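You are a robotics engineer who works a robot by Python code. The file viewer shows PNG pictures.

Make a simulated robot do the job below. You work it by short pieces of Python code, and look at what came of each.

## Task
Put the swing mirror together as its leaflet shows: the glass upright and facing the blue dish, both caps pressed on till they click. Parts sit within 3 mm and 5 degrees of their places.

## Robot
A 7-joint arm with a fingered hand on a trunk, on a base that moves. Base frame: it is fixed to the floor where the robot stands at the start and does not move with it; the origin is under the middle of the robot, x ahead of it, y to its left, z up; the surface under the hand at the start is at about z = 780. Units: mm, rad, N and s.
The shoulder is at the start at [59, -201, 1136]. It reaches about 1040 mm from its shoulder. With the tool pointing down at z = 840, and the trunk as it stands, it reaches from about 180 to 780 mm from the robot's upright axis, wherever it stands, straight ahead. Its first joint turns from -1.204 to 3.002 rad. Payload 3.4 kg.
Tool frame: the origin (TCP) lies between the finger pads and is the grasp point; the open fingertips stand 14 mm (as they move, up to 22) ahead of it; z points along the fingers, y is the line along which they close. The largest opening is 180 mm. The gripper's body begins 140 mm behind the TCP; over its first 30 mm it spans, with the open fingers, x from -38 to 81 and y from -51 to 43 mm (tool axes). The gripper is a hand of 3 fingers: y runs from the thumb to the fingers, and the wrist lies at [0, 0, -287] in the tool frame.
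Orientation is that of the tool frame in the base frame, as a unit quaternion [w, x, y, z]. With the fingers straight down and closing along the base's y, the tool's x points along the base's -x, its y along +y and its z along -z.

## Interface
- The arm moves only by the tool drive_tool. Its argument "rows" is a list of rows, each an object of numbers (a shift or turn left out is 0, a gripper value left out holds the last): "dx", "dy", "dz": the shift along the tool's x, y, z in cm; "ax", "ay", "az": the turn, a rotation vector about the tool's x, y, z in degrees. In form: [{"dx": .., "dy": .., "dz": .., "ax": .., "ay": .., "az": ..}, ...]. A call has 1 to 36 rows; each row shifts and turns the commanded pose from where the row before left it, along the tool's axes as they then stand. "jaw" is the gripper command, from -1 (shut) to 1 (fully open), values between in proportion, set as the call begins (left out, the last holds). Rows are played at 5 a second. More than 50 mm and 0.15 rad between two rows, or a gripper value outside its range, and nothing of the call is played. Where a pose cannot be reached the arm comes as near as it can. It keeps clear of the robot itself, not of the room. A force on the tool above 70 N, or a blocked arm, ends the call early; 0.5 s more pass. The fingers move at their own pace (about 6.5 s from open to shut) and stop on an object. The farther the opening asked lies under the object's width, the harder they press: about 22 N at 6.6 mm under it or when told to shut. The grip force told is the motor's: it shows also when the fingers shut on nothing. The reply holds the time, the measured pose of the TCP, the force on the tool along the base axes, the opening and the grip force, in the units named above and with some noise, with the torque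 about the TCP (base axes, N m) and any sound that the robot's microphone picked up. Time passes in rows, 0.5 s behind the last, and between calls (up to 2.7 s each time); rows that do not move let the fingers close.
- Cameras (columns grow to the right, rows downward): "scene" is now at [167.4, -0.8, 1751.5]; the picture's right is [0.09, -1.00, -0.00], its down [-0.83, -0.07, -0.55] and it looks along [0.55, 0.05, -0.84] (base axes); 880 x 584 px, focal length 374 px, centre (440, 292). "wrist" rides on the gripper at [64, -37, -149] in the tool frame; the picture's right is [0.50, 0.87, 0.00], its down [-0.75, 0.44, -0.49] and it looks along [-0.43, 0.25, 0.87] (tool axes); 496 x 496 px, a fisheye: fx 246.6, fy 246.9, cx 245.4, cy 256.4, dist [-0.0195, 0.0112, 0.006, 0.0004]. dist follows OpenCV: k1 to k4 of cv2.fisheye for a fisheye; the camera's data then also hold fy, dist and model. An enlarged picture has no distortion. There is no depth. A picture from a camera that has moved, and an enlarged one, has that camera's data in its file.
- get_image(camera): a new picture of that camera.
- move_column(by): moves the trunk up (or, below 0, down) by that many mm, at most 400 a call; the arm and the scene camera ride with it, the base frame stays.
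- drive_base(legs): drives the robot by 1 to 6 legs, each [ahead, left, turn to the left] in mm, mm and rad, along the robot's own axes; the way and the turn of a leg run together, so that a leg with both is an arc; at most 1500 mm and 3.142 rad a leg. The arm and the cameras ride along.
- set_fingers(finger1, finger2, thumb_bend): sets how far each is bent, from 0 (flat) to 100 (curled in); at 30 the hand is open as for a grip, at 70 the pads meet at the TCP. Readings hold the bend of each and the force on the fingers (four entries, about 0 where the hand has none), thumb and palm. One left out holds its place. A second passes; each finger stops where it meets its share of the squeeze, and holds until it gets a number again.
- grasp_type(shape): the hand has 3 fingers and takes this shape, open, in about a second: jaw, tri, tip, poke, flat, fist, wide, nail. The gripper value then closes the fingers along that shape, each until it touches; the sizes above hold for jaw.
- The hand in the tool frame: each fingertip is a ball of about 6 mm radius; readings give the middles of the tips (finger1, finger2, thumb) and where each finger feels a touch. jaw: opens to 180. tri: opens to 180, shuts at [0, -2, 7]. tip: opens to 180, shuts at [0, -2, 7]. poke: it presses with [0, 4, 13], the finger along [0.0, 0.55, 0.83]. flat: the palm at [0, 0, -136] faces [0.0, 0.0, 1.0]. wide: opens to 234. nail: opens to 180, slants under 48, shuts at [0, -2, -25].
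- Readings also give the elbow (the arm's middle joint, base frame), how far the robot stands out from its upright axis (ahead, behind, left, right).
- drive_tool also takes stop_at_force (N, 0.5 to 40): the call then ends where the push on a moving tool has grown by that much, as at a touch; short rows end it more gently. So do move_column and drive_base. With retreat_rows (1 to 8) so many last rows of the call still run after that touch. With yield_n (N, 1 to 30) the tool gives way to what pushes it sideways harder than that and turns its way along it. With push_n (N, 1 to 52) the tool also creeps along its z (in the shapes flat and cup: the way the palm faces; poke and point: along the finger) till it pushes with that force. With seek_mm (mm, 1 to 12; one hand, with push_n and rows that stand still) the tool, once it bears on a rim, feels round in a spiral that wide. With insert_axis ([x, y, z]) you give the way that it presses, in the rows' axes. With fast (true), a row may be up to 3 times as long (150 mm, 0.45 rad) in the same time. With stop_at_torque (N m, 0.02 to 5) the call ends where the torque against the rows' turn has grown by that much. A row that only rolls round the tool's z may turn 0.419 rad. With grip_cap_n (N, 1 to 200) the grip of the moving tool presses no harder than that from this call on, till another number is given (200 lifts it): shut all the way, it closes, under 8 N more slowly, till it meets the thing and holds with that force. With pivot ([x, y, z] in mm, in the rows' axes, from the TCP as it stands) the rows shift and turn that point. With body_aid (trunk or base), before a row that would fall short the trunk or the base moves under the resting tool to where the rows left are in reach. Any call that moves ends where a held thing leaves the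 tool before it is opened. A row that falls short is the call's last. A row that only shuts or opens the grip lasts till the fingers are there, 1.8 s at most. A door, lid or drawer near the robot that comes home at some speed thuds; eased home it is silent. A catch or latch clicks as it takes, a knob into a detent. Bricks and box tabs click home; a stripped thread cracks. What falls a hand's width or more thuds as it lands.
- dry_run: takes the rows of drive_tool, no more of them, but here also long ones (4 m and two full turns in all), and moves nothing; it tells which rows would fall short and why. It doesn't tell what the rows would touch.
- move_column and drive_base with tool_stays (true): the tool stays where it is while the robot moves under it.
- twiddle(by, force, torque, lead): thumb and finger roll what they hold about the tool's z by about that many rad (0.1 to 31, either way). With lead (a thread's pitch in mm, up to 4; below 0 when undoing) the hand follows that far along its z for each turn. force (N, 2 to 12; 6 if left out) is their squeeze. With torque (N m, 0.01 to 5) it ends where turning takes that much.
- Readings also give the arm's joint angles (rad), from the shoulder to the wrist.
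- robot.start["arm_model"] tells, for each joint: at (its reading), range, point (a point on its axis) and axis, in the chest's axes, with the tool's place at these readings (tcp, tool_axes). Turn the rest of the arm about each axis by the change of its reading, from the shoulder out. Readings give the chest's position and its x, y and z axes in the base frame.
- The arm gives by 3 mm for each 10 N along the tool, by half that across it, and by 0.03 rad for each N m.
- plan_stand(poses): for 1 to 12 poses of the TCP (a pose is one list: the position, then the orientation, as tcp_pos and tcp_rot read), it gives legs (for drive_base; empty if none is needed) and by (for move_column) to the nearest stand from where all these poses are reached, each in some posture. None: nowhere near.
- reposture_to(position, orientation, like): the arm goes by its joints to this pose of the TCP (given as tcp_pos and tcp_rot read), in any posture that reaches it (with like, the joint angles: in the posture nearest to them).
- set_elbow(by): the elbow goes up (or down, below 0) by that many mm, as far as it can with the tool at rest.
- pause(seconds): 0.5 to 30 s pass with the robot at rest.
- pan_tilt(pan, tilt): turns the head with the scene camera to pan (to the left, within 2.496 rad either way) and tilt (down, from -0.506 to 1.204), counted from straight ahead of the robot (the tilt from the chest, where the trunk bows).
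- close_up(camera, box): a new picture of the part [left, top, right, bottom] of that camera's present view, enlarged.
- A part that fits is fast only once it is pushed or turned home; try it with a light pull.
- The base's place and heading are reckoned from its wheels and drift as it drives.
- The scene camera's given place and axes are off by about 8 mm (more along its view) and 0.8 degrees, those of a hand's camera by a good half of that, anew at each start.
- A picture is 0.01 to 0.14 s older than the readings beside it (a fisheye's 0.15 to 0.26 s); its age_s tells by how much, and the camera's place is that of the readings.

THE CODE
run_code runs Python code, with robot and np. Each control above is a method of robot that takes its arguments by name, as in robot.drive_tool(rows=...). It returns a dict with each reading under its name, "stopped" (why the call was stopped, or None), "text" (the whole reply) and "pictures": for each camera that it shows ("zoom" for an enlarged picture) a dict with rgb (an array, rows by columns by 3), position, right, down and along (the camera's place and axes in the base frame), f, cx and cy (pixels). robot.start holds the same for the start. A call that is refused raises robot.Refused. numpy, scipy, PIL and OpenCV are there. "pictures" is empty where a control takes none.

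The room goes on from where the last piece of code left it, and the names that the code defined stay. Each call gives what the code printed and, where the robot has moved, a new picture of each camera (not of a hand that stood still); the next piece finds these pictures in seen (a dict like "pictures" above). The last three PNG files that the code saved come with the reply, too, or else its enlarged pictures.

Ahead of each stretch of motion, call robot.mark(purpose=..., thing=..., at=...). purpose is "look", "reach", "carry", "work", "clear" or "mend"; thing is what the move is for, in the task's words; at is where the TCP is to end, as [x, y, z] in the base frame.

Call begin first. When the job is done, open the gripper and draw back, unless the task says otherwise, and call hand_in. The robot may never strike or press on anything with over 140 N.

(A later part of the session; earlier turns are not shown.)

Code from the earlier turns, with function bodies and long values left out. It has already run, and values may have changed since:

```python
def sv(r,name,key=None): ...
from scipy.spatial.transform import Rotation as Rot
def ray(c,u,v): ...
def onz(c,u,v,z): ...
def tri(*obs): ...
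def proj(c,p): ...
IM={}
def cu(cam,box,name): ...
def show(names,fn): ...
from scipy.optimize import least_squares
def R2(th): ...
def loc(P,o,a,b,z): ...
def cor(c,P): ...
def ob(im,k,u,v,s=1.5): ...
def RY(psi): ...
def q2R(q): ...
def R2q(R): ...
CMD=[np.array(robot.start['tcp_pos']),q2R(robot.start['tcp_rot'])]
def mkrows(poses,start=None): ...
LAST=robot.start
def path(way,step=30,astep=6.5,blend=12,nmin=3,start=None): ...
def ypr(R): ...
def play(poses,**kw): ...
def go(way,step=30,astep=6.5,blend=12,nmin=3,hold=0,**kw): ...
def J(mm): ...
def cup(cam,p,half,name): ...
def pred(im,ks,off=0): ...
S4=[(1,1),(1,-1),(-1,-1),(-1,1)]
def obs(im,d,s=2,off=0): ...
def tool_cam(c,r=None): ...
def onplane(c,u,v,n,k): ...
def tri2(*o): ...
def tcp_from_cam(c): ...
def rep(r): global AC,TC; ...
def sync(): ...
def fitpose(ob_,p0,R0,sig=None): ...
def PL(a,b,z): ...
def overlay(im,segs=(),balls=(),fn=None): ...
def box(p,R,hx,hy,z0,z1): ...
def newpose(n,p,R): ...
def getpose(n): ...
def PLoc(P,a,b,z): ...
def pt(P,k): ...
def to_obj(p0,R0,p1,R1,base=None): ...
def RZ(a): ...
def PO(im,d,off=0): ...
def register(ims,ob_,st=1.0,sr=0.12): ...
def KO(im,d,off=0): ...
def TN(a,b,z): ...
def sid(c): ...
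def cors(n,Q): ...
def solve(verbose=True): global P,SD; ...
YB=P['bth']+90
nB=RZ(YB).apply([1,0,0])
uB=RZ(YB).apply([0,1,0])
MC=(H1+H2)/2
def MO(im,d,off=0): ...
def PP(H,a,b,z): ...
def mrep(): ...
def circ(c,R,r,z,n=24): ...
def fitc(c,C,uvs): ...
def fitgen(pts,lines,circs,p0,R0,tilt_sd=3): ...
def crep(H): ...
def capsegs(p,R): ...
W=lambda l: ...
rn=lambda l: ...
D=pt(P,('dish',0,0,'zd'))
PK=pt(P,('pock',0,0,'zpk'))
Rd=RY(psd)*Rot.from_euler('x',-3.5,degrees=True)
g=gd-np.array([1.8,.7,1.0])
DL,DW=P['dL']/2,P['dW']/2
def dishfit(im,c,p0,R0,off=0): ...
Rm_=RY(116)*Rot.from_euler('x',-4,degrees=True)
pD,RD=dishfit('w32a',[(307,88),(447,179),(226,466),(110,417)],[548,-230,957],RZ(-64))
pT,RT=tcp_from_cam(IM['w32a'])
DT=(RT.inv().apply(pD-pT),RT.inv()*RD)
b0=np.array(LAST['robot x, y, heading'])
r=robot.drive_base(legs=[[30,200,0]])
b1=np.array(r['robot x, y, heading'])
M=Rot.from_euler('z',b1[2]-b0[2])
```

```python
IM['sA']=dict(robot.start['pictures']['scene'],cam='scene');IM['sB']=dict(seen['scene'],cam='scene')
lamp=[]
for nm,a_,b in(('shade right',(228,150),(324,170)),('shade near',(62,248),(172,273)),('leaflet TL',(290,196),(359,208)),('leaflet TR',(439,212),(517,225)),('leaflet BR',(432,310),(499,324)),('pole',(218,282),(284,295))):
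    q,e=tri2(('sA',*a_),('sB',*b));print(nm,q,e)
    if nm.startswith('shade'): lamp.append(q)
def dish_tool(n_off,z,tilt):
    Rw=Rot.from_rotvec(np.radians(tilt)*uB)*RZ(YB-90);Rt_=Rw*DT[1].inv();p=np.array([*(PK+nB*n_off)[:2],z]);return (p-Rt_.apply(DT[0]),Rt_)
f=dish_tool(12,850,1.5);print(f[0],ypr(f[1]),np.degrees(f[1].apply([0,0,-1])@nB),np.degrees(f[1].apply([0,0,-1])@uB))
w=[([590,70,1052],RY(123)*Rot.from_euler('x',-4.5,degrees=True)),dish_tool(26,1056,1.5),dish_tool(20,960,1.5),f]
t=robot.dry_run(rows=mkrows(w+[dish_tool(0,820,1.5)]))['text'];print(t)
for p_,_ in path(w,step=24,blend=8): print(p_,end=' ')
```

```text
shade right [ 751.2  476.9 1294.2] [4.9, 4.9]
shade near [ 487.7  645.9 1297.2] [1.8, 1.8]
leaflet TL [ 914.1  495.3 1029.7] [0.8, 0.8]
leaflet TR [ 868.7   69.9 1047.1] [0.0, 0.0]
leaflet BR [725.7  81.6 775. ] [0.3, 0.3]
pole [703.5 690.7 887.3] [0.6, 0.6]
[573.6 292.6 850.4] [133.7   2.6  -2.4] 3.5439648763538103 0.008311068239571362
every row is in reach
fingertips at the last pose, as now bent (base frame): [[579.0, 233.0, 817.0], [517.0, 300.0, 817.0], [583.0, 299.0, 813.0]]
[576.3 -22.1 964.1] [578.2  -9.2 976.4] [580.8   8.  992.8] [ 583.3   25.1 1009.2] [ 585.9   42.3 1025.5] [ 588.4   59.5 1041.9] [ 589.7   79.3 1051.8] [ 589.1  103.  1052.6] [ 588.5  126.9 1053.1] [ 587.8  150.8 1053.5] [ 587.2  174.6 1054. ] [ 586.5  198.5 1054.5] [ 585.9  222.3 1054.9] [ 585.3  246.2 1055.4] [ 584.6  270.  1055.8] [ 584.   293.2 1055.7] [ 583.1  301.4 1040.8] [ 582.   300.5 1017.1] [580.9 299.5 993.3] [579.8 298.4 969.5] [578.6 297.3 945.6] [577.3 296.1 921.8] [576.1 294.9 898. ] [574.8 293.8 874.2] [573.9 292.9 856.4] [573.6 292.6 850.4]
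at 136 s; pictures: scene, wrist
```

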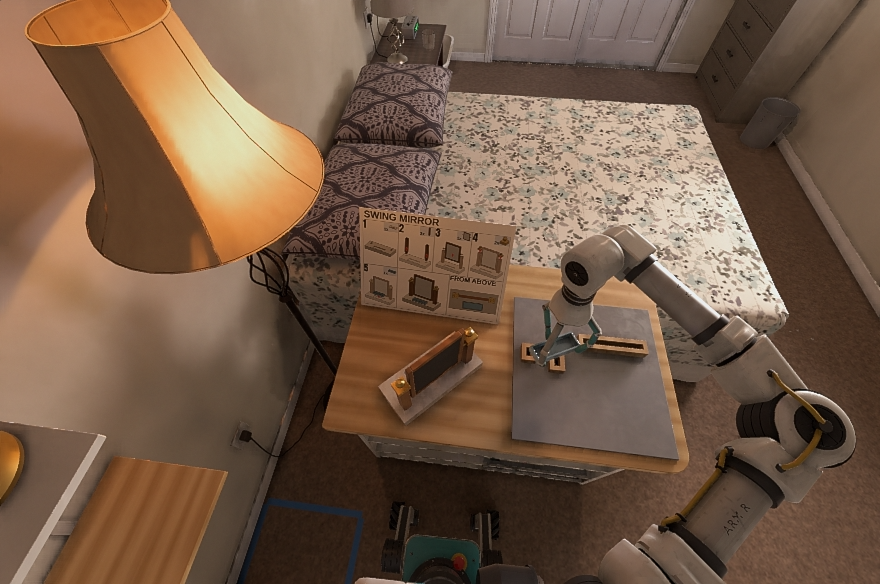

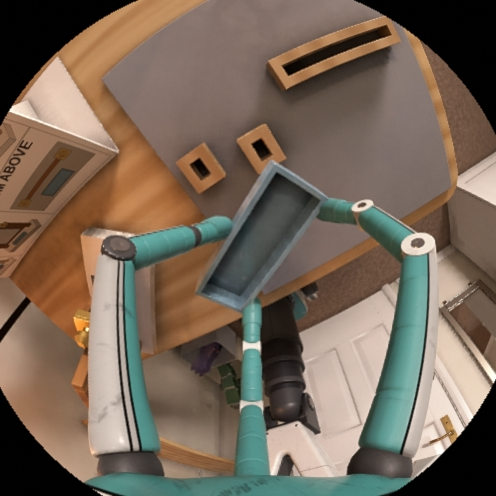

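```python
r=go(w,step=24,blend=8,hold=2)
cu('wrist',[160,140,340,320],'w34a');cu('wrist',[235,140,335,240],'w34b');show(['w34a','w34b'],'z1.png');cup('scene',MC+[20,20,90],54,'s34');show('s34','z2.png')
pred('w34a',[('pock',a_,b,'zb') for a_,b in S4]+[('base',a_,b,'zb') for a_,b in S4]);pred('w34b',[('pock',a_,b,'zb') for a_,b in S4],496)
```

```text
stopped: None | t 141.7 | tcp [578.0, 291.4, 851.8] cmd [573.6 292.6 850.4] | yaw,tilt [133.49, 2.38, -2.35]
 F [0.8, 0.7, -1.8] T [0.01, 0.0, 0.01] gap 52.2 grip 15.4 ff [7.4, 7.7, 0.0, 0.0, 15.1, 0.1] 
 tips [[44.6, 27.4, 7.4], [-46.3, 27.0, 6.8], [-0.1, -20.3, 8.1]] 
 q [1.855, 0.159, -1.789, 1.332, -1.36, 1.475, 0.386] elbow [473.4, -29.1, 1186.6] chest [74.0, 199.2, 1138.5]
 > mean force: [-0.02, 0.19, -1.45]
 > touch: [[44.7, 23.9, 7.7], [-46.2, 24.8, 7.4], [-0.1, -18.4, 7.7]]
 > joints allow a turn about the tool's z of: [2.618, -3.316]
w34a {('pock', 1, 1, 'zb'): (320, 94), ('pock', 1, -1, 'zb'): (432, 165), ('pock', -1, -1, 'zb'): (253, 406), ('pock', -1, 1, 'zb'): (155, 363), ('base', 1, 1, 'zb'): (459, -207), ('base', 1, -1, 'zb'): (760, 60), ('base', -1, -1, 'zb'): (291, 563), ('base', -1, 1, 'zb'): (59, 479)}
w34b {('pock', 1, 1, 'zb'): (703, 155), ('pock', 1, -1, 'zb'): (901, 281), ('pock', -1, -1, 'zb'): (585, 708), ('pock', -1, 1, 'zb'): (411, 631)}
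at 142 s; pictures: scene, wrist, z1.png, z2.png
```

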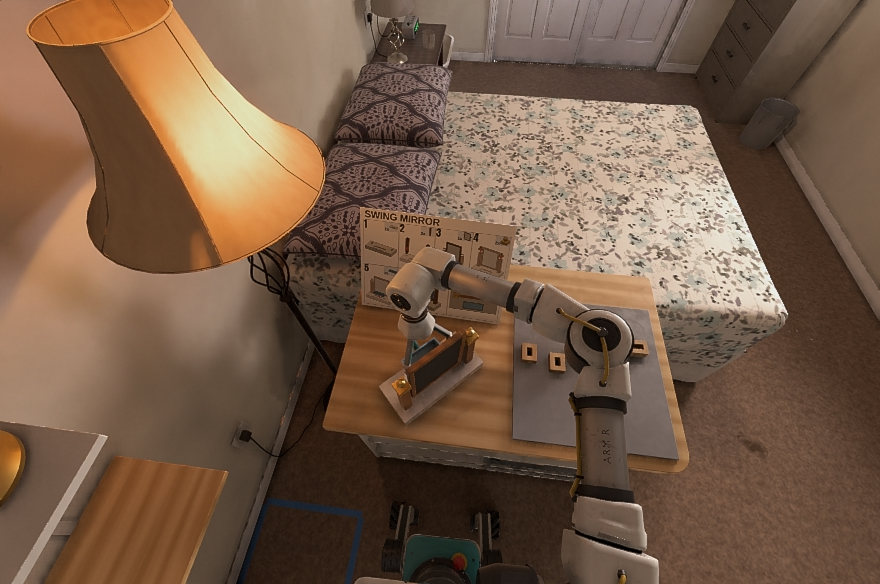

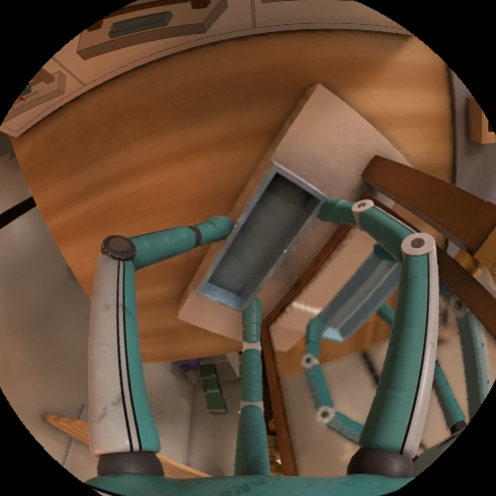

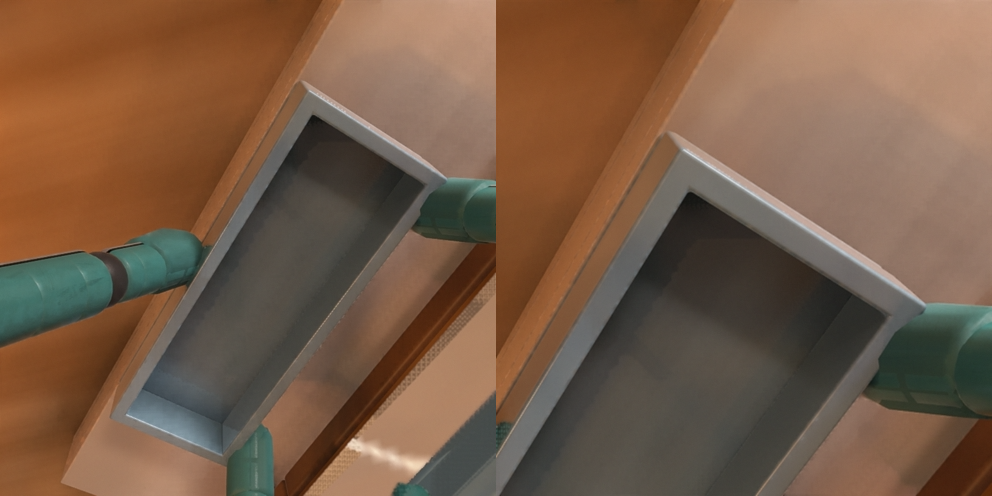

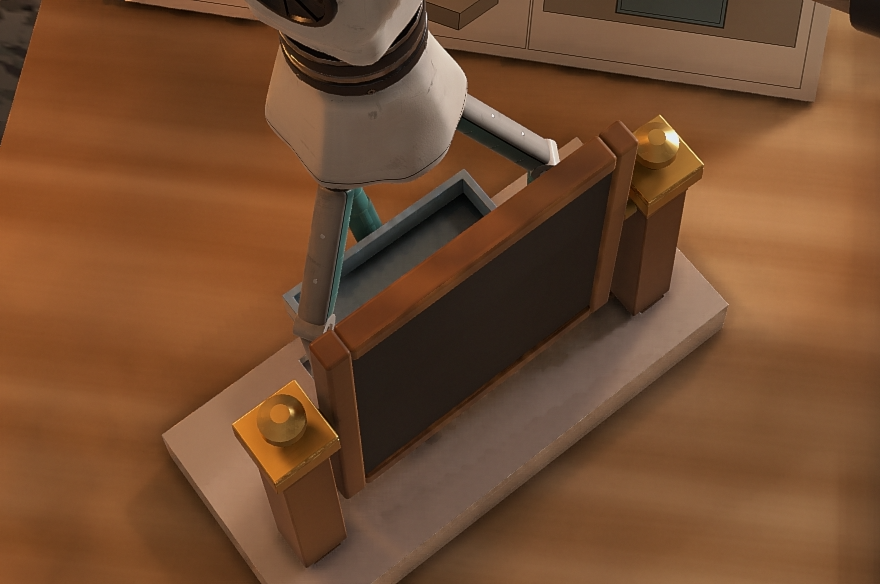

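```python
def views(n):
    cup('wrist',pt(P,('base',1,1,'zb')),30,f'w{n}c');cup('wrist',pt(P,('base',-1,1,'zb'))+[10,-20,0],34,f'w{n}d');show([f'w{n}c',f'w{n}d'],'z1.png')
    cup('scene',PK+[0,0,25],30,f's{n}b');show(f's{n}b','z2.png')
    pred(f'w{n}c',[('base',1,1,'zb'),('base',1,1,'zt')]);pred(f'w{n}d',[('base',-1,1,'zb'),('base',-1,1,'zt')],496);pred(f's{n}b',[('base',1,1,'zb'),('base',-1,1,'zb'),('pock',-1,1,'zb')])
views(34)
```

```text
w34c {('base', 1, 1, 'zb'): (221, 288), ('base', 1, 1, 'zt'): (163, 329)}
w34d {('base', -1, 1, 'zb'): (670, 306), ('base', -1, 1, 'zt'): (705, 187)}
s34b {('base', 1, 1, 'zb'): (732, -25), ('base', -1, 1, 'zb'): (-15, 511), ('pock', -1, 1, 'zb'): (231, 375)}
at 142 s; pictures: z1.png, z2.png
```

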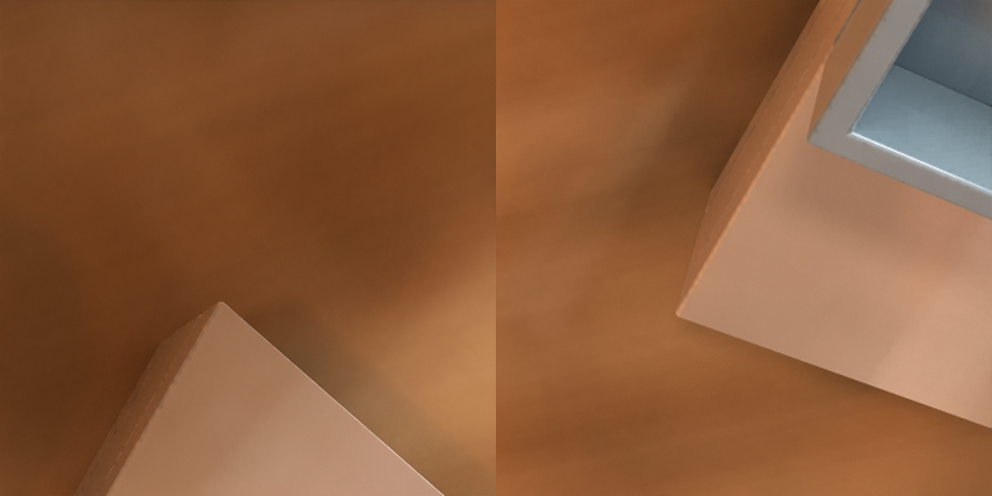

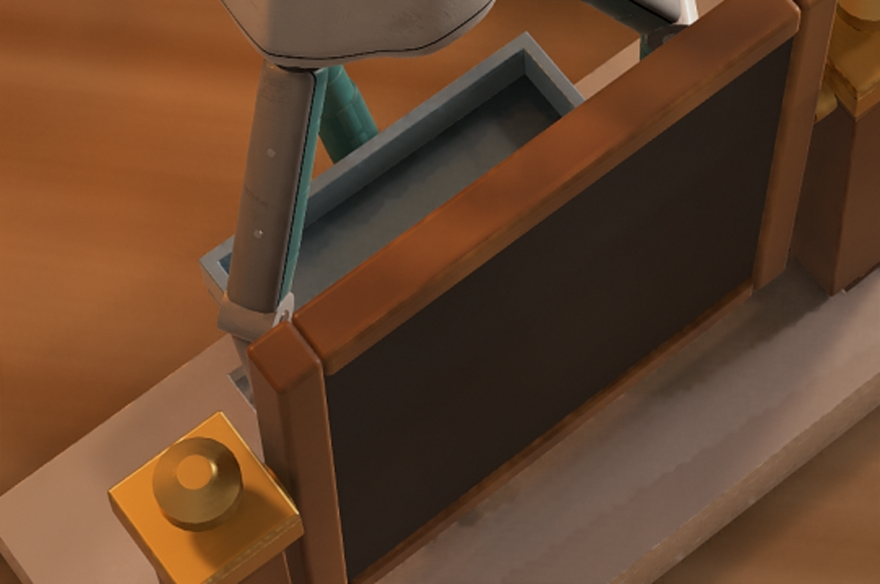

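```python
def register2(ims,ob_,lines,st=2.0,sr=0.15):
    for n in ims:
        if 'raw' not in IM[n]: IM[n]['raw']={k:IM[n][k].copy() for k in('position','right','down','along')}
    def ap(x):
        Q=Rot.from_rotvec(np.radians(x[3:]))
        for n in ims:
            c=IM[n];c['position']=c['raw']['position']+x[:3]
            for k in('right','down','along'): c[k]=Q.apply(c['raw'][k])
    def f(x):
        ap(x);e=list(np.concatenate([proj(cor(IM[im],P),q)-np.array(uv) for im,q,uv in ob_]))
        for im,a,b,(u,v) in lines:
            c=cor(IM[im],P);A,B=proj(c,pt(P,a)),proj(c,pt(P,b));d=(B-A)/np.linalg.norm(B-A);e.append(d[0]*(v-A[1])-d[1]*(u-A[0]))
        return np.r_[np.array(e)/1.5,x[:3]/st,x[3:]/sr]
    r=least_squares(f,np.zeros(6));ap(r.x);print('reg',np.round(r.x,2).tolist(),'res',np.round(r.fun[:-6]*1.5,1).tolist())
Bz=lambda a,b:('base',a,b,'zb')
register2(['w34a','w34b','w34c','w34d'],KO('w34c',{Bz(1,1):(222,300)})+KO('w34d',{Bz(-1,1):(676,316)},496),[('w34c',Bz(1,1),Bz(1,-1),(444,495)),('w34d',Bz(-1,1),Bz(-1,-1),(991-496,428))])
register(['s34','s34b'],KO('s34',{Bz(1,1):(577,136),Bz(-1,1):(161,436),Bz(1,-1):(730,305)})+KO('s34b',{('pock',-1,1,'zb'):(227,375)}),st=2)
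ow=MO('w34a',{(DL,DW,0):(307,88),(DL,-DW,0):(447,179),(-DL,-DW,0):(226,466),(-DL,DW,0):(110,417)})
os_=MO('s34b',{(DL,DW,0):(527,31),(-DL,DW,0):(199,262)})
def drep():
    print('bottom corners off pocket (n,u), z over base:',[np.round(RZ(YB).inv().apply(pD+RD.apply([a_*DL,b*DW,-20])-loc(P,'b',a_*DL,P['pv']+b*DW,P['zb'])),1).tolist() for a_,b in S4])
pD,RD=fitpose(ow,[572,290,850],RZ(YB-90));drep()
pD,RD=fitpose(ow+os_,[572,290,850],RZ(YB-90));drep()
```

```text
reg [1.54, 0.04, -0.3, -0.02, -0.04, -0.09] res [0.2, 0.2, -0.2, -0.4, 0.1, -0.2]
reg [0.51, -0.4, -1.22, -0.02, 0.01, -0.03] res [0.0, 0.8, 0.5, -0.7, -1.0, -0.0, 0.3, 0.0]
res [0.1, 0.5, 0.0, -0.4, 0.7, 0.2, -0.8, -0.4]
pose [576.5 290.4 851.3] zyx [-46.97, 0.92, -0.93] axis [0.016, 0.0162, 0.9997]
bottom corners off pocket (n,u), z over base: [[15.5, -4.1, 23.9], [15.5, -3.9, 24.9], [16.0, -3.9, 24.8], [16.0, -4.1, 23.8]]
res [0.9, 0.4, 0.7, -0.7, 1.7, -0.1, 0.3, -0.9, -3.3, 0.6, -2.1, -0.9]
pose [576.4 290.1 851. ] zyx [-46.95, 1.14, -1.0] axis [0.0199, 0.0175, 0.9996]
bottom corners off pocket (n,u), z over base: [[15.2, -4.2, 23.5], [15.2, -4.0, 24.6], [15.6, -4.0, 24.7], [15.6, -4.2, 23.6]]
at 142 s; pictures: none, as the robot has not moved
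```

```python
w=[(CMD[0]-nB*15.5+uB*4.05+[0,0,-20.5],RZ(.22)*CMD[1])]
r=go(w,step=7,hold=2)
cu('wrist',[160,140,340,320],'w35a');cu('wrist',[235,140,335,240],'w35b');show(['w35a','w35b'],'z3.png');views(35)
```

```text
stopped: None | t 143.4 | tcp [563.5, 284.1, 831.5] cmd [559.5 284.9 829.9] | yaw,tilt [133.49, 2.38, -2.35]
 F [-0.5, -0.3, -0.9] T [0.02, -0.03, 0.01] gap 52.2 grip 15.5 ff [7.4, 7.8, 0.1, 0.0, 15.0, 0.0] 
 tips [[44.6, 27.4, 7.4], [-46.3, 27.0, 6.8], [-0.1, -20.3, 8.1]] 
 q [1.833, 0.185, -1.805, 1.398, -1.386, 1.442, 0.426] elbow [470.8, -38.9, 1180.4] chest [74.0, 199.2, 1138.5]
 > mean force: [-0.03, -0.19, -0.99]
 > touch: [[45.4, 23.3, 6.8], [-45.8, 23.2, 7.2], [-0.2, -18.4, 7.9]]
 > joints allow a turn about the tool's z of: [2.618, -3.316]
w35c {('base', 1, 1, 'zb'): (221, 292), ('base', 1, 1, 'zt'): (165, 357)}
w35d {('base', -1, 1, 'zb'): (673, 306), ('base', -1, 1, 'zt'): (720, 178)}
s35b {('base', 1, 1, 'zb'): (732, -26), ('base', -1, 1, 'zb'): (-15, 511), ('pock', -1, 1, 'zb'): (231, 375)}
at 143 s; pictures: scene, wrist, z3.png, z1.png, z2.png
```

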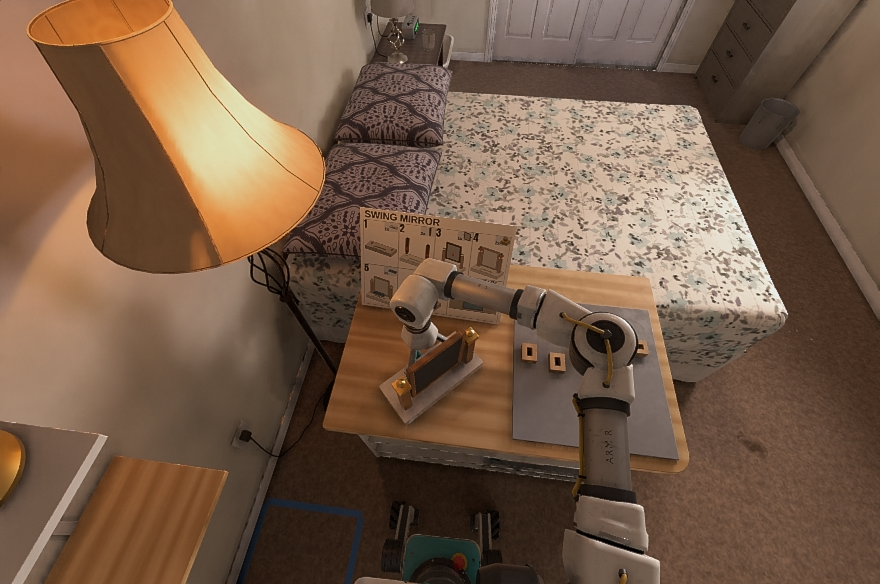

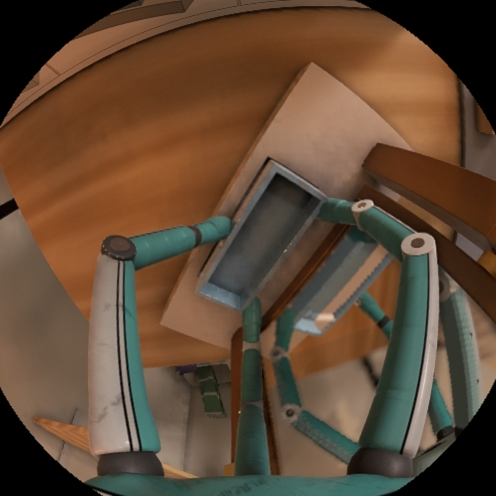

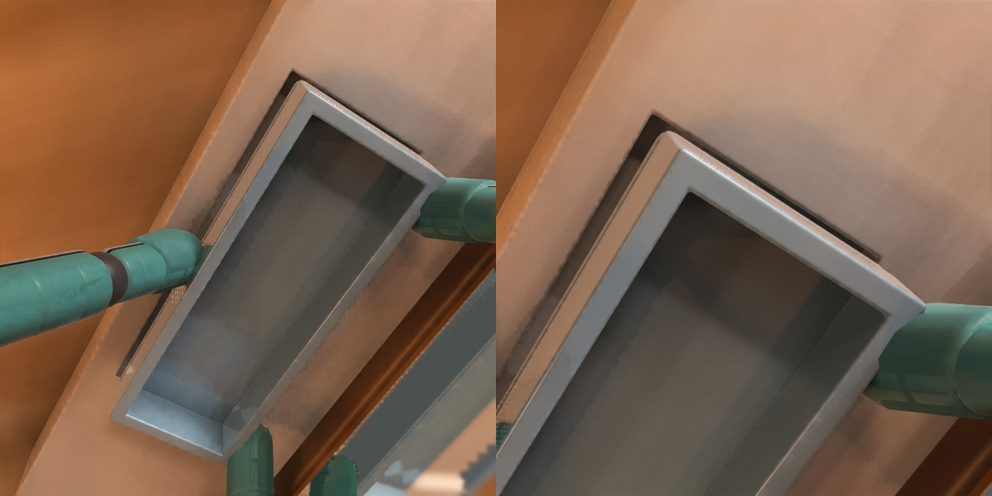

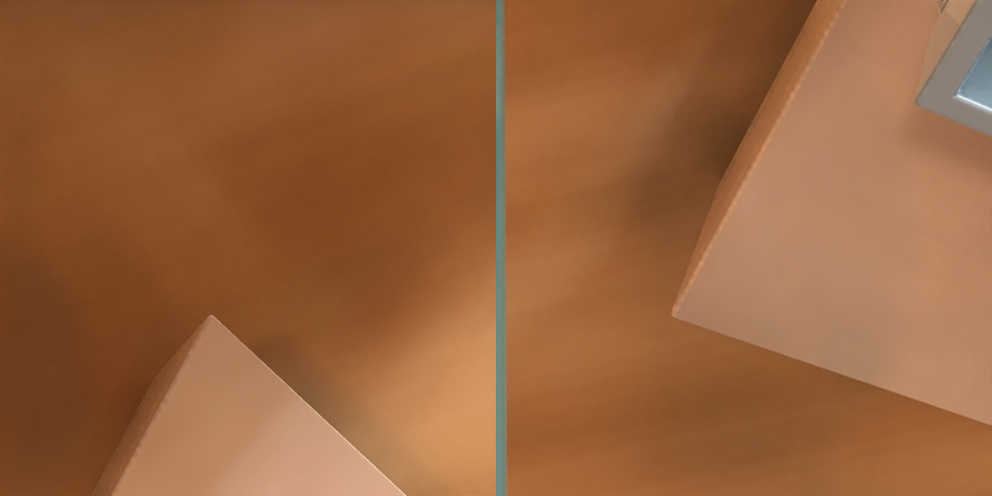

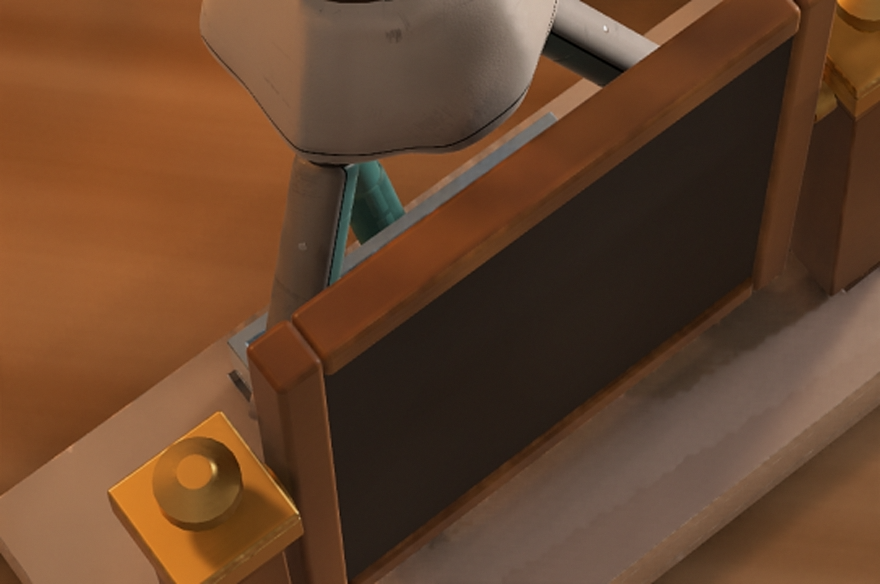

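```python
register2(['w35a','w35b','w35c','w35d'],KO('w35c',{Bz(1,1):(212,315)})+KO('w35d',{Bz(-1,1):(672,316)},496)+KO('w35b',{('pock',1,1,'zb'):(653,111),('pock',1,-1,'zb'):(882,256)},496)+KO('w35a',{('pock',-1,1,'zb'):(116,376)}),[('w35c',Bz(1,1),Bz(1,-1),(406,495)),('w35d',Bz(-1,1),Bz(-1,-1),(991-496,425))])
register(['s35b'],KO('s35b',{('pock',-1,1,'zb'):(227,375)}),st=2)
ow5=[(im.replace('34','35'),l,uv) for im,l,uv in ow]
pD,RD=fitpose(ow5+MO('s35b',{(DL,DW,0):(551,111),(-DL,DW,0):(226,340)}),[562,282,830],RZ(YB-90));drep()
pD,RD=fitpose(ow5,[562,282,830],RZ(YB-90));drep()
e=pD+RD.apply([0,0,-20])-PK;hgt=e[2];e[2]=0;print(e,hgt)
if np.linalg.norm(e)<1.5:
    a=CMD[0]-e
    r=go([(a-[0,0,1],CMD[1]),(a-[0,0,hgt-1],CMD[1])],step=2.2,blend=0,stop_at_force=4,hold=2)
    cu('wrist',[160,140,340,320],'w36a');cu('wrist',[235,140,335,240],'w36b');show(['w36a','w36b'],'z1.png');cup('scene',PK+[0,0,25],30,'s36');show('s36','z2.png')
```

```text
reg [1.74, -1.19, 0.48, -0.05, -0.09, -0.04] res [0.3, -0.5, 0.2, 0.4, 0.0, -0.7, 0.0, 1.3, -1.0, -0.6, -0.5, 0.6]
reg [0.05, -0.52, -0.05, -0.03, -0.0, -0.01] res [0.1, 0.0]
res [1.3, -0.1, 0.6, -0.8, 0.4, 0.0, -1.4, -0.1, -1.8, 0.3, -0.3, 0.4]
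pose [562.4 282.  831. ] zyx [-47.12, 0.65, -0.56] axis [0.0113, 0.0097, 0.9999]
bottom corners off pocket (n,u), z over base: [[-0.5, -0.6, 3.7], [-0.5, -0.3, 4.3], [0.3, -0.3, 4.4], [0.2, -0.6, 3.7]]
res [0.1, 0.5, 0.0, -0.4, 0.7, 0.2, -0.8, -0.4]
pose [562.2 282.1 830.8] zyx [-46.94, 0.91, -1.05] axis [0.0159, 0.0183, 0.9997]
bottom corners off pocket (n,u), z over base: [[-0.6, -0.4, 3.5], [-0.6, -0.2, 4.5], [-0.1, -0.2, 4.2], [-0.2, -0.4, 3.2]]
[-0.1 -0.5  0. ] 11.881508254753271
stopped: stopped in row 7: the force on the tool changed by as much as was asked; the commanded pose now lies on the row's line, as far along as the tool got | t 145.2 | tcp [563.1, 285.3, 827.6] cmd [563.1 285.3 827.6] | yaw,tilt [133.37, 2.19, -2.18]
 F [-0.7, -0.3, 3.6] T [0.05, -0.09, -0.08] gap 51.7 grip 17.6 ff [7.6, 6.6, 0.0, 0.0, 19.9, 0.1] 
 tips [[46.1, 28.9, 9.0], [-44.9, 28.3, 7.9], [-0.7, -20.9, 9.2]] 
 q [1.827, 0.185, -1.806, 1.4, -1.395, 1.435, 0.429] elbow [470.7, -38.9, 1176.3] chest [73.4, 198.2, 1138.2]
 > touch: [[45.0, 23.4, 7.9], [-45.8, 24.9, 8.3], [0.5, -18.1, 11.4]]
 > joints allow a turn about the tool's z of: [2.618, -3.316]
 > stopped in row 7: the force on the tool changed by as much as was asked; the commanded pose now lies on the row's line, as far along as the tool got
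at 145 s; pictures: scene, wrist, z1.png, z2.png
```

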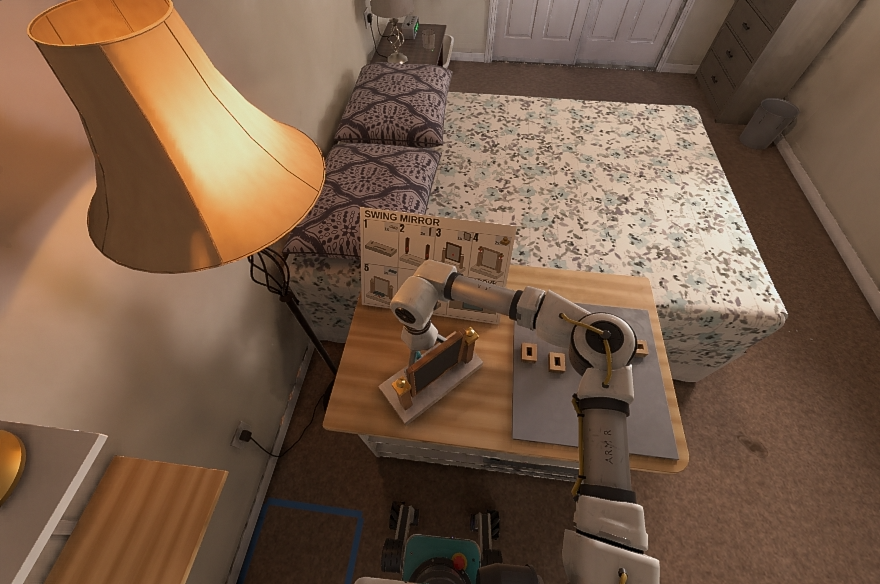

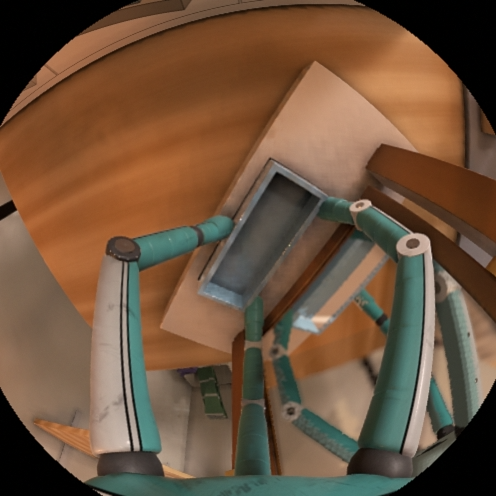

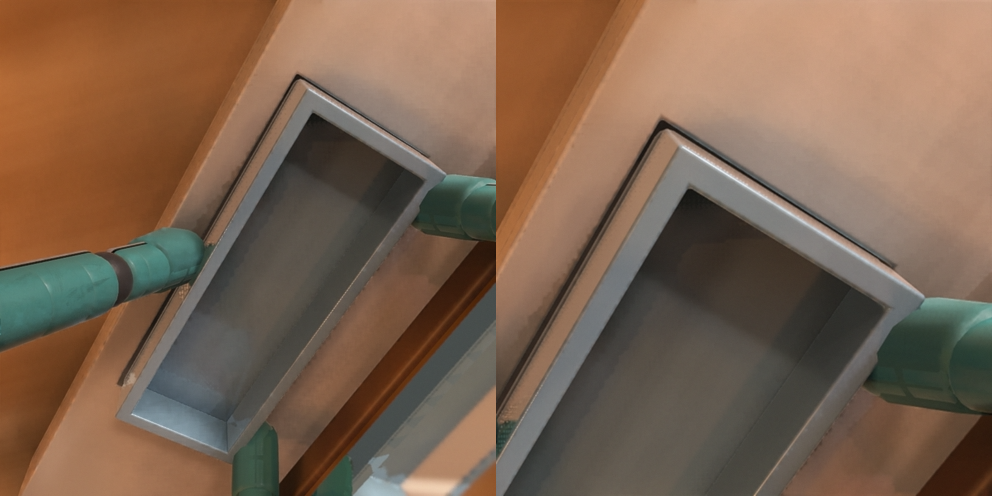

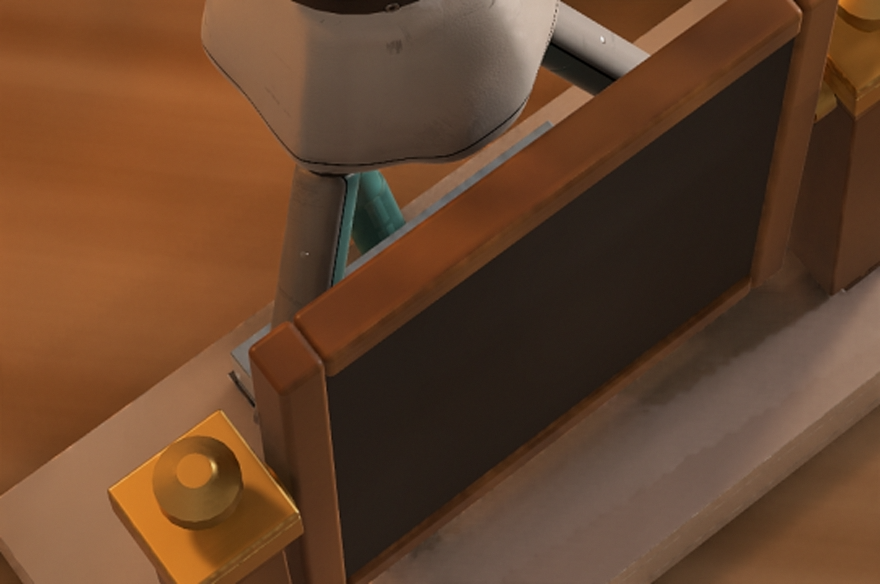

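```python
views(36)
cu('wrist',[185,255,265,325],'w36e');cu('wrist',[255,145,335,215],'w36f');show(['w36e','w36f'],'z3.png');print(LAST['bend'])
```

```text
w36c {('base', 1, 1, 'zb'): (220, 293), ('base', 1, 1, 'zt'): (162, 362)}
w36d {('base', -1, 1, 'zb'): (672, 306), ('base', -1, 1, 'zt'): (721, 174)}
s36b {('base', 1, 1, 'zb'): (732, -25), ('base', -1, 1, 'zb'): (-15, 511), ('pock', -1, 1, 'zb'): (231, 375)}
[49.0, 49.0, 65.0]
at 145 s; pictures: z1.png, z2.png, z3.png
```

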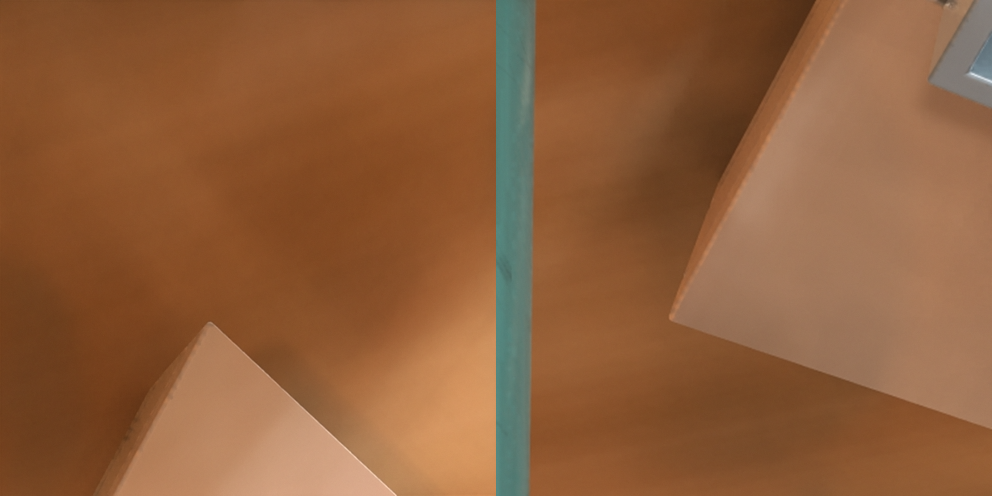

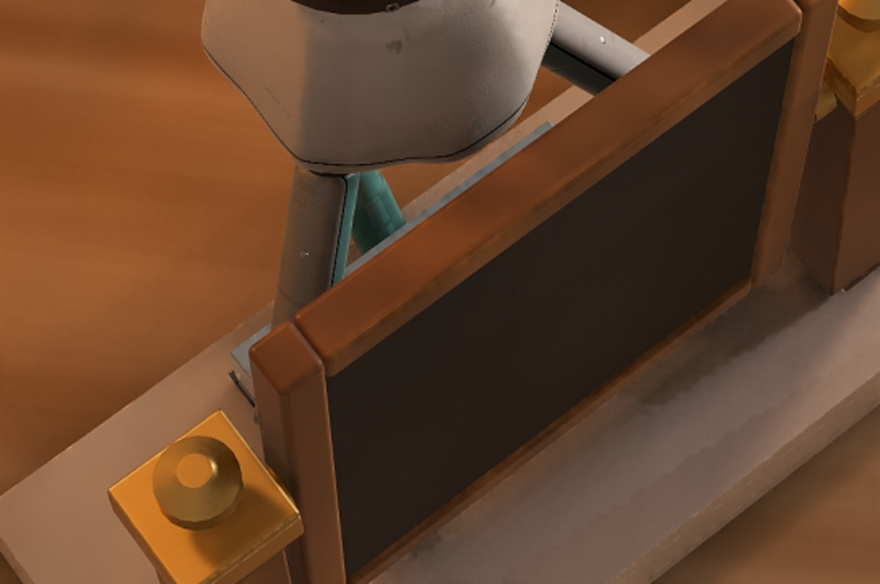

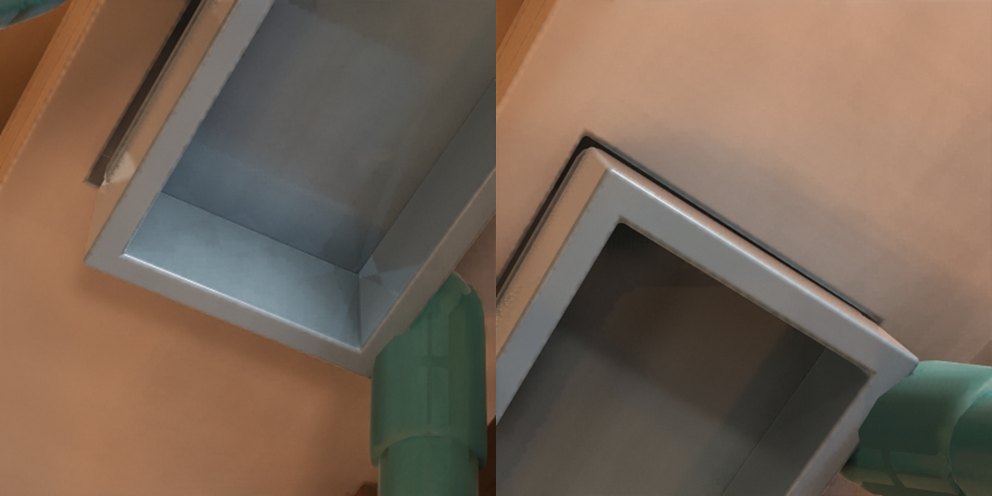

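```python
register2(['w36a','w36b','w36c','w36d','w36e','w36f'],KO('w36c',{Bz(1,1):(210,321)})+KO('w36d',{Bz(-1,1):(669,319)},496)+KO('w36f',{('pock',1,1,'zb'):(584,130),('pock',1,-1,'zb'):(885,320)},496)+KO('w36e',{('pock',-1,1,'zb'):(83,181)}),[('w36c',Bz(1,1),Bz(1,-1),(397,495)),('w36d',Bz(-1,1),Bz(-1,-1),(991-496,429))])
register(['s36b'],KO('s36b',{('pock',-1,1,'zb'):(227,374)}),st=2)
ow6=MO('w36f',{(DL,DW,0):(609,164),(DL,-DW,0):(920,361)},496)+MO('w36e',{(-DL,-DW,0):(364,379),(-DL,DW,0):(83,263)})
pD,RD=fitpose(ow6+MO('s36b',{(DL,DW,0):(548,121),(-DL,DW,0):(229,353)}),[562,282,826],RZ(YB-90));drep()
pD,RD=fitpose(ow6,[562,282,826],RZ(YB-90));drep()
pT,RT=tcp_from_cam(IM['w36e']);print(pT,[RZ(YB).inv().apply(pT+RT.apply(t)-[*PK[:2],P['zb']]) for t in LAST['fingertips']])
```

```text
reg [2.29, -1.69, 0.11, 0.01, -0.08, 0.04] res [0.6, -0.7, -0.3, 0.5, 0.8, -0.3, -2.2, 0.4, 1.2, 0.1, 0.1, 0.2]
reg [-0.05, -0.53, -0.09, -0.03, 0.01, -0.01] res [0.1, 0.0]
res [-0.2, 1.5, -0.0, -0.3, 6.5, 0.1, -2.0, -1.0, -0.0, 0.3, 0.1, -1.6]
pose [562.  281.7 824.3] zyx [-46.44, 0.64, 0.19] axis [0.0112, -0.0034, 0.9999]
bottom corners off pocket (n,u), z over base: [[-0.1, -0.1, -3.3], [-0.1, -0.3, -3.0], [-0.7, -0.3, -1.9], [-0.7, -0.1, -2.2]]
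res [0.2, 0.8, -0.2, -0.3, 4.7, 0.2, -4.2, -0.7]
pose [562.2 281.8 824.5] zyx [-46.57, 0.5, 0.38] axis [0.0088, -0.0066, 0.9999]
bottom corners off pocket (n,u), z over base: [[-0.0, -0.1, -3.0], [-0.0, -0.3, -3.0], [-0.3, -0.3, -1.8], [-0.3, -0.1, -1.8]]
[565.2 284.8 826.2] [array([-25.1, -46.5,  11.9]), array([-24.6,  44.5,  12.8]), array([24.5,  0.4,  9. ])]
at 145 s; pictures: none, as the robot has not moved
```

```python
robot.mark(purpose='clear',thing='blue dish',at=[585,300,1050])
r=robot.set_fingers(finger1=45,finger2=45,thumb_bend=59.5);rep(r);print(r['bend'])
cu('wrist',[160,140,340,320],'w37a');cu('wrist',[235,140,335,240],'w37b');show(['w37a','w37b'],'z1.png');cup('scene',PK+[0,0,25],30,'s37');show('s37','z2.png')
```

```text
stopped: None | t 146.4 | tcp [562.4, 285.4, 824.6] cmd [563.1 285.3 827.6] | yaw,tilt [133.48, 2.28, -2.39]
 F [-0.9, -0.1, 0.3] T [-0.03, 0.01, 0.02] gap 68.3 grip 0.1 ff [0.0, 0.1, 0.0, 0.1, 0.0, 0.1] 
 tips [[54.4, 32.1, 7.7], [-54.2, 31.5, 6.7], [0.4, -32.2, 6.5]] 
 q [1.824, 0.182, -1.808, 1.396, -1.393, 1.435, 0.428] elbow [471.7, -38.1, 1172.9] chest [73.4, 199.2, 1138.9]
 > mean force: [-0.23, -0.24, 0.71]
[45.0, 45.0, 59.0]
at 146 s; pictures: scene, wrist, z1.png, z2.png
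```

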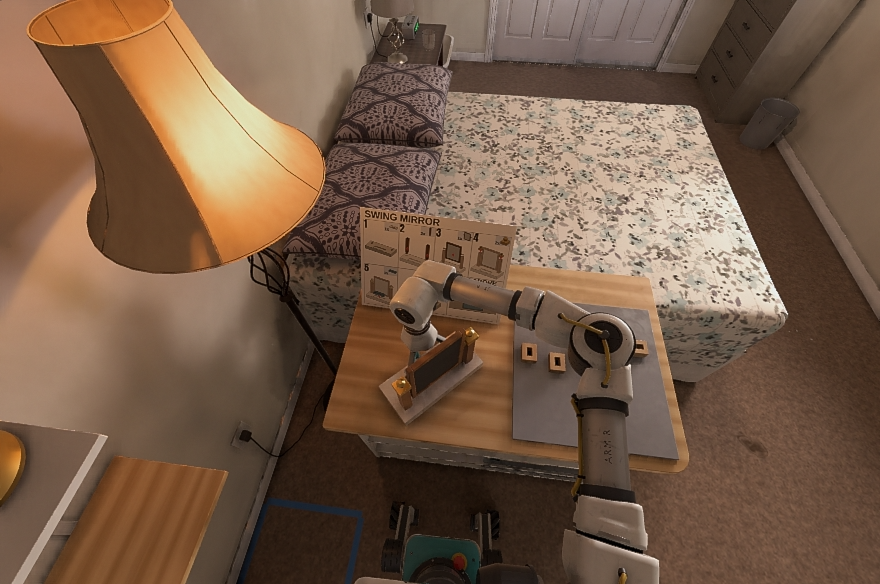

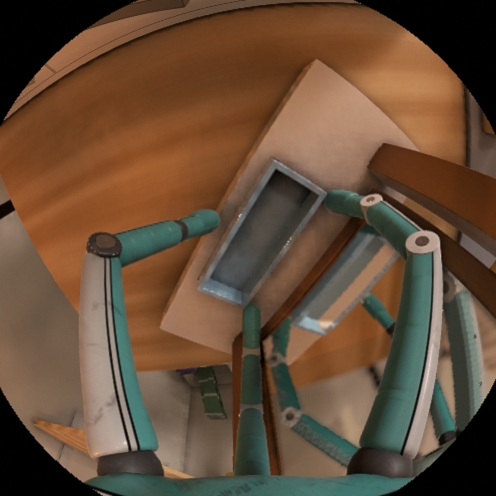

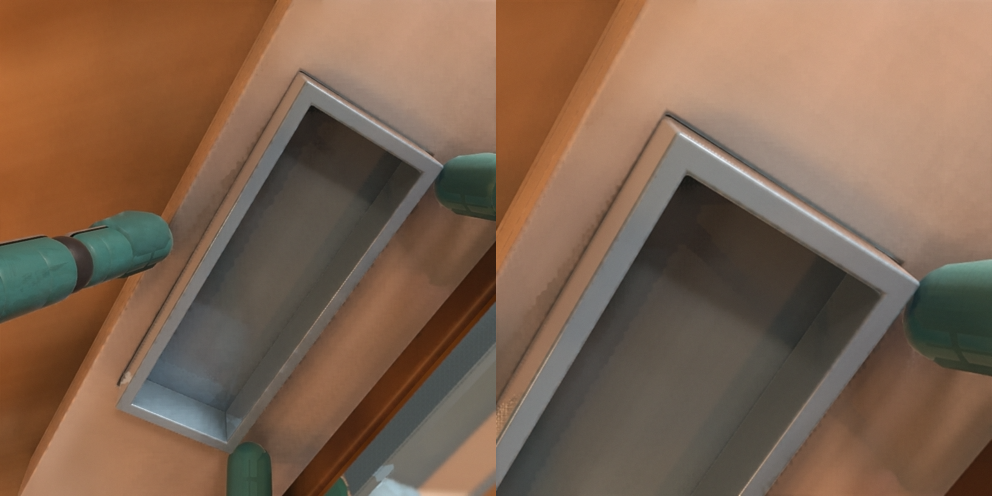

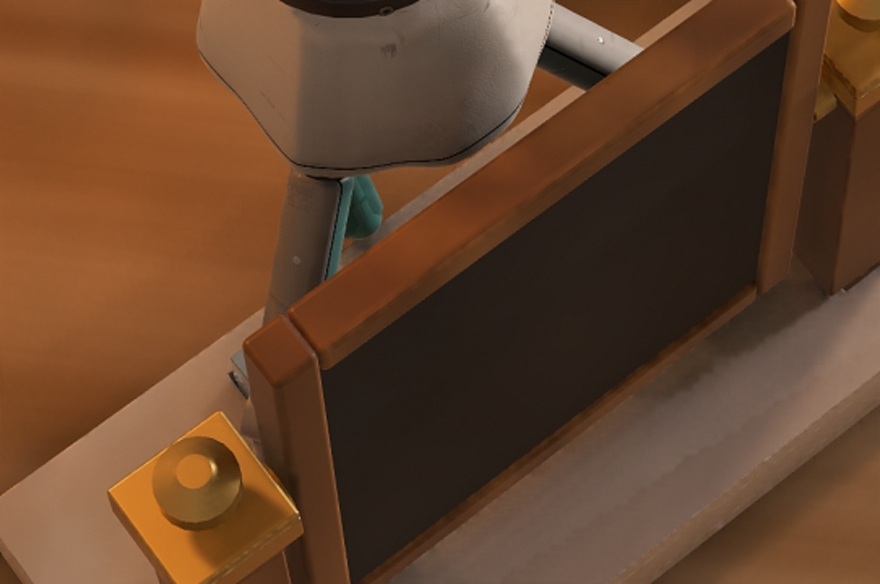

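```python
a=CMD[0].copy();Ra=CMD[1]
r=go([(a+nB*1+[0,0,18],Ra),(a+nB*22+[0,0,60],Ra),(a+nB*28+[0,0,225],Ra)],step=20,blend=4,hold=1)
cup('wrist',PK+[0,0,20],48,'w38a');cu('wrist',[160,110,400,350],'w38b');show(['w38a','w38b'],'z1.png')
cup('scene',MC+[0,0,90],54,'s38');show('s38','z2.png')
pred('w38a',[('pock',a_,b,'zb') for a_,b in S4]);pred('w38b',[Bz(*s) for s in S4],496)
```

```text
stopped: None | t 149.6 | tcp [584.1, 306.9, 1050.2] cmd [ 583.5  304.5 1052.6] | yaw,tilt [133.49, 2.38, -2.35]
 F [0.3, 0.1, 1.0] T [0.0, -0.01, -0.03] gap 67.8 grip 0.2 ff [0.0, 0.1, 0.1, 0.1, 0.0, 0.0] 
 tips [[54.0, 31.2, 7.9], [-54.2, 31.5, 6.7], [0.4, -32.2, 6.5]] 
 q [2.086, 0.087, -1.632, 1.122, -1.203, 1.766, 0.295] elbow [450.3, 1.3, 1277.7] chest [73.3, 199.6, 1138.9]
 > joints allow a turn about the tool's z of: [3.142, -3.316]
w38a {('pock', 1, 1, 'zb'): (270, 72), ('pock', 1, -1, 'zb'): (382, 145), ('pock', -1, -1, 'zb'): (206, 426), ('pock', -1, 1, 'zb'): (102, 370)}
w38b {('base', 1, 1, 'zb'): (736, 30), ('base', 1, -1, 'zb'): (844, 112), ('base', -1, -1, 'zb'): (690, 325), ('base', -1, 1, 'zb'): (598, 281)}
at 150 s; pictures: scene, wrist, z1.png, z2.png
```

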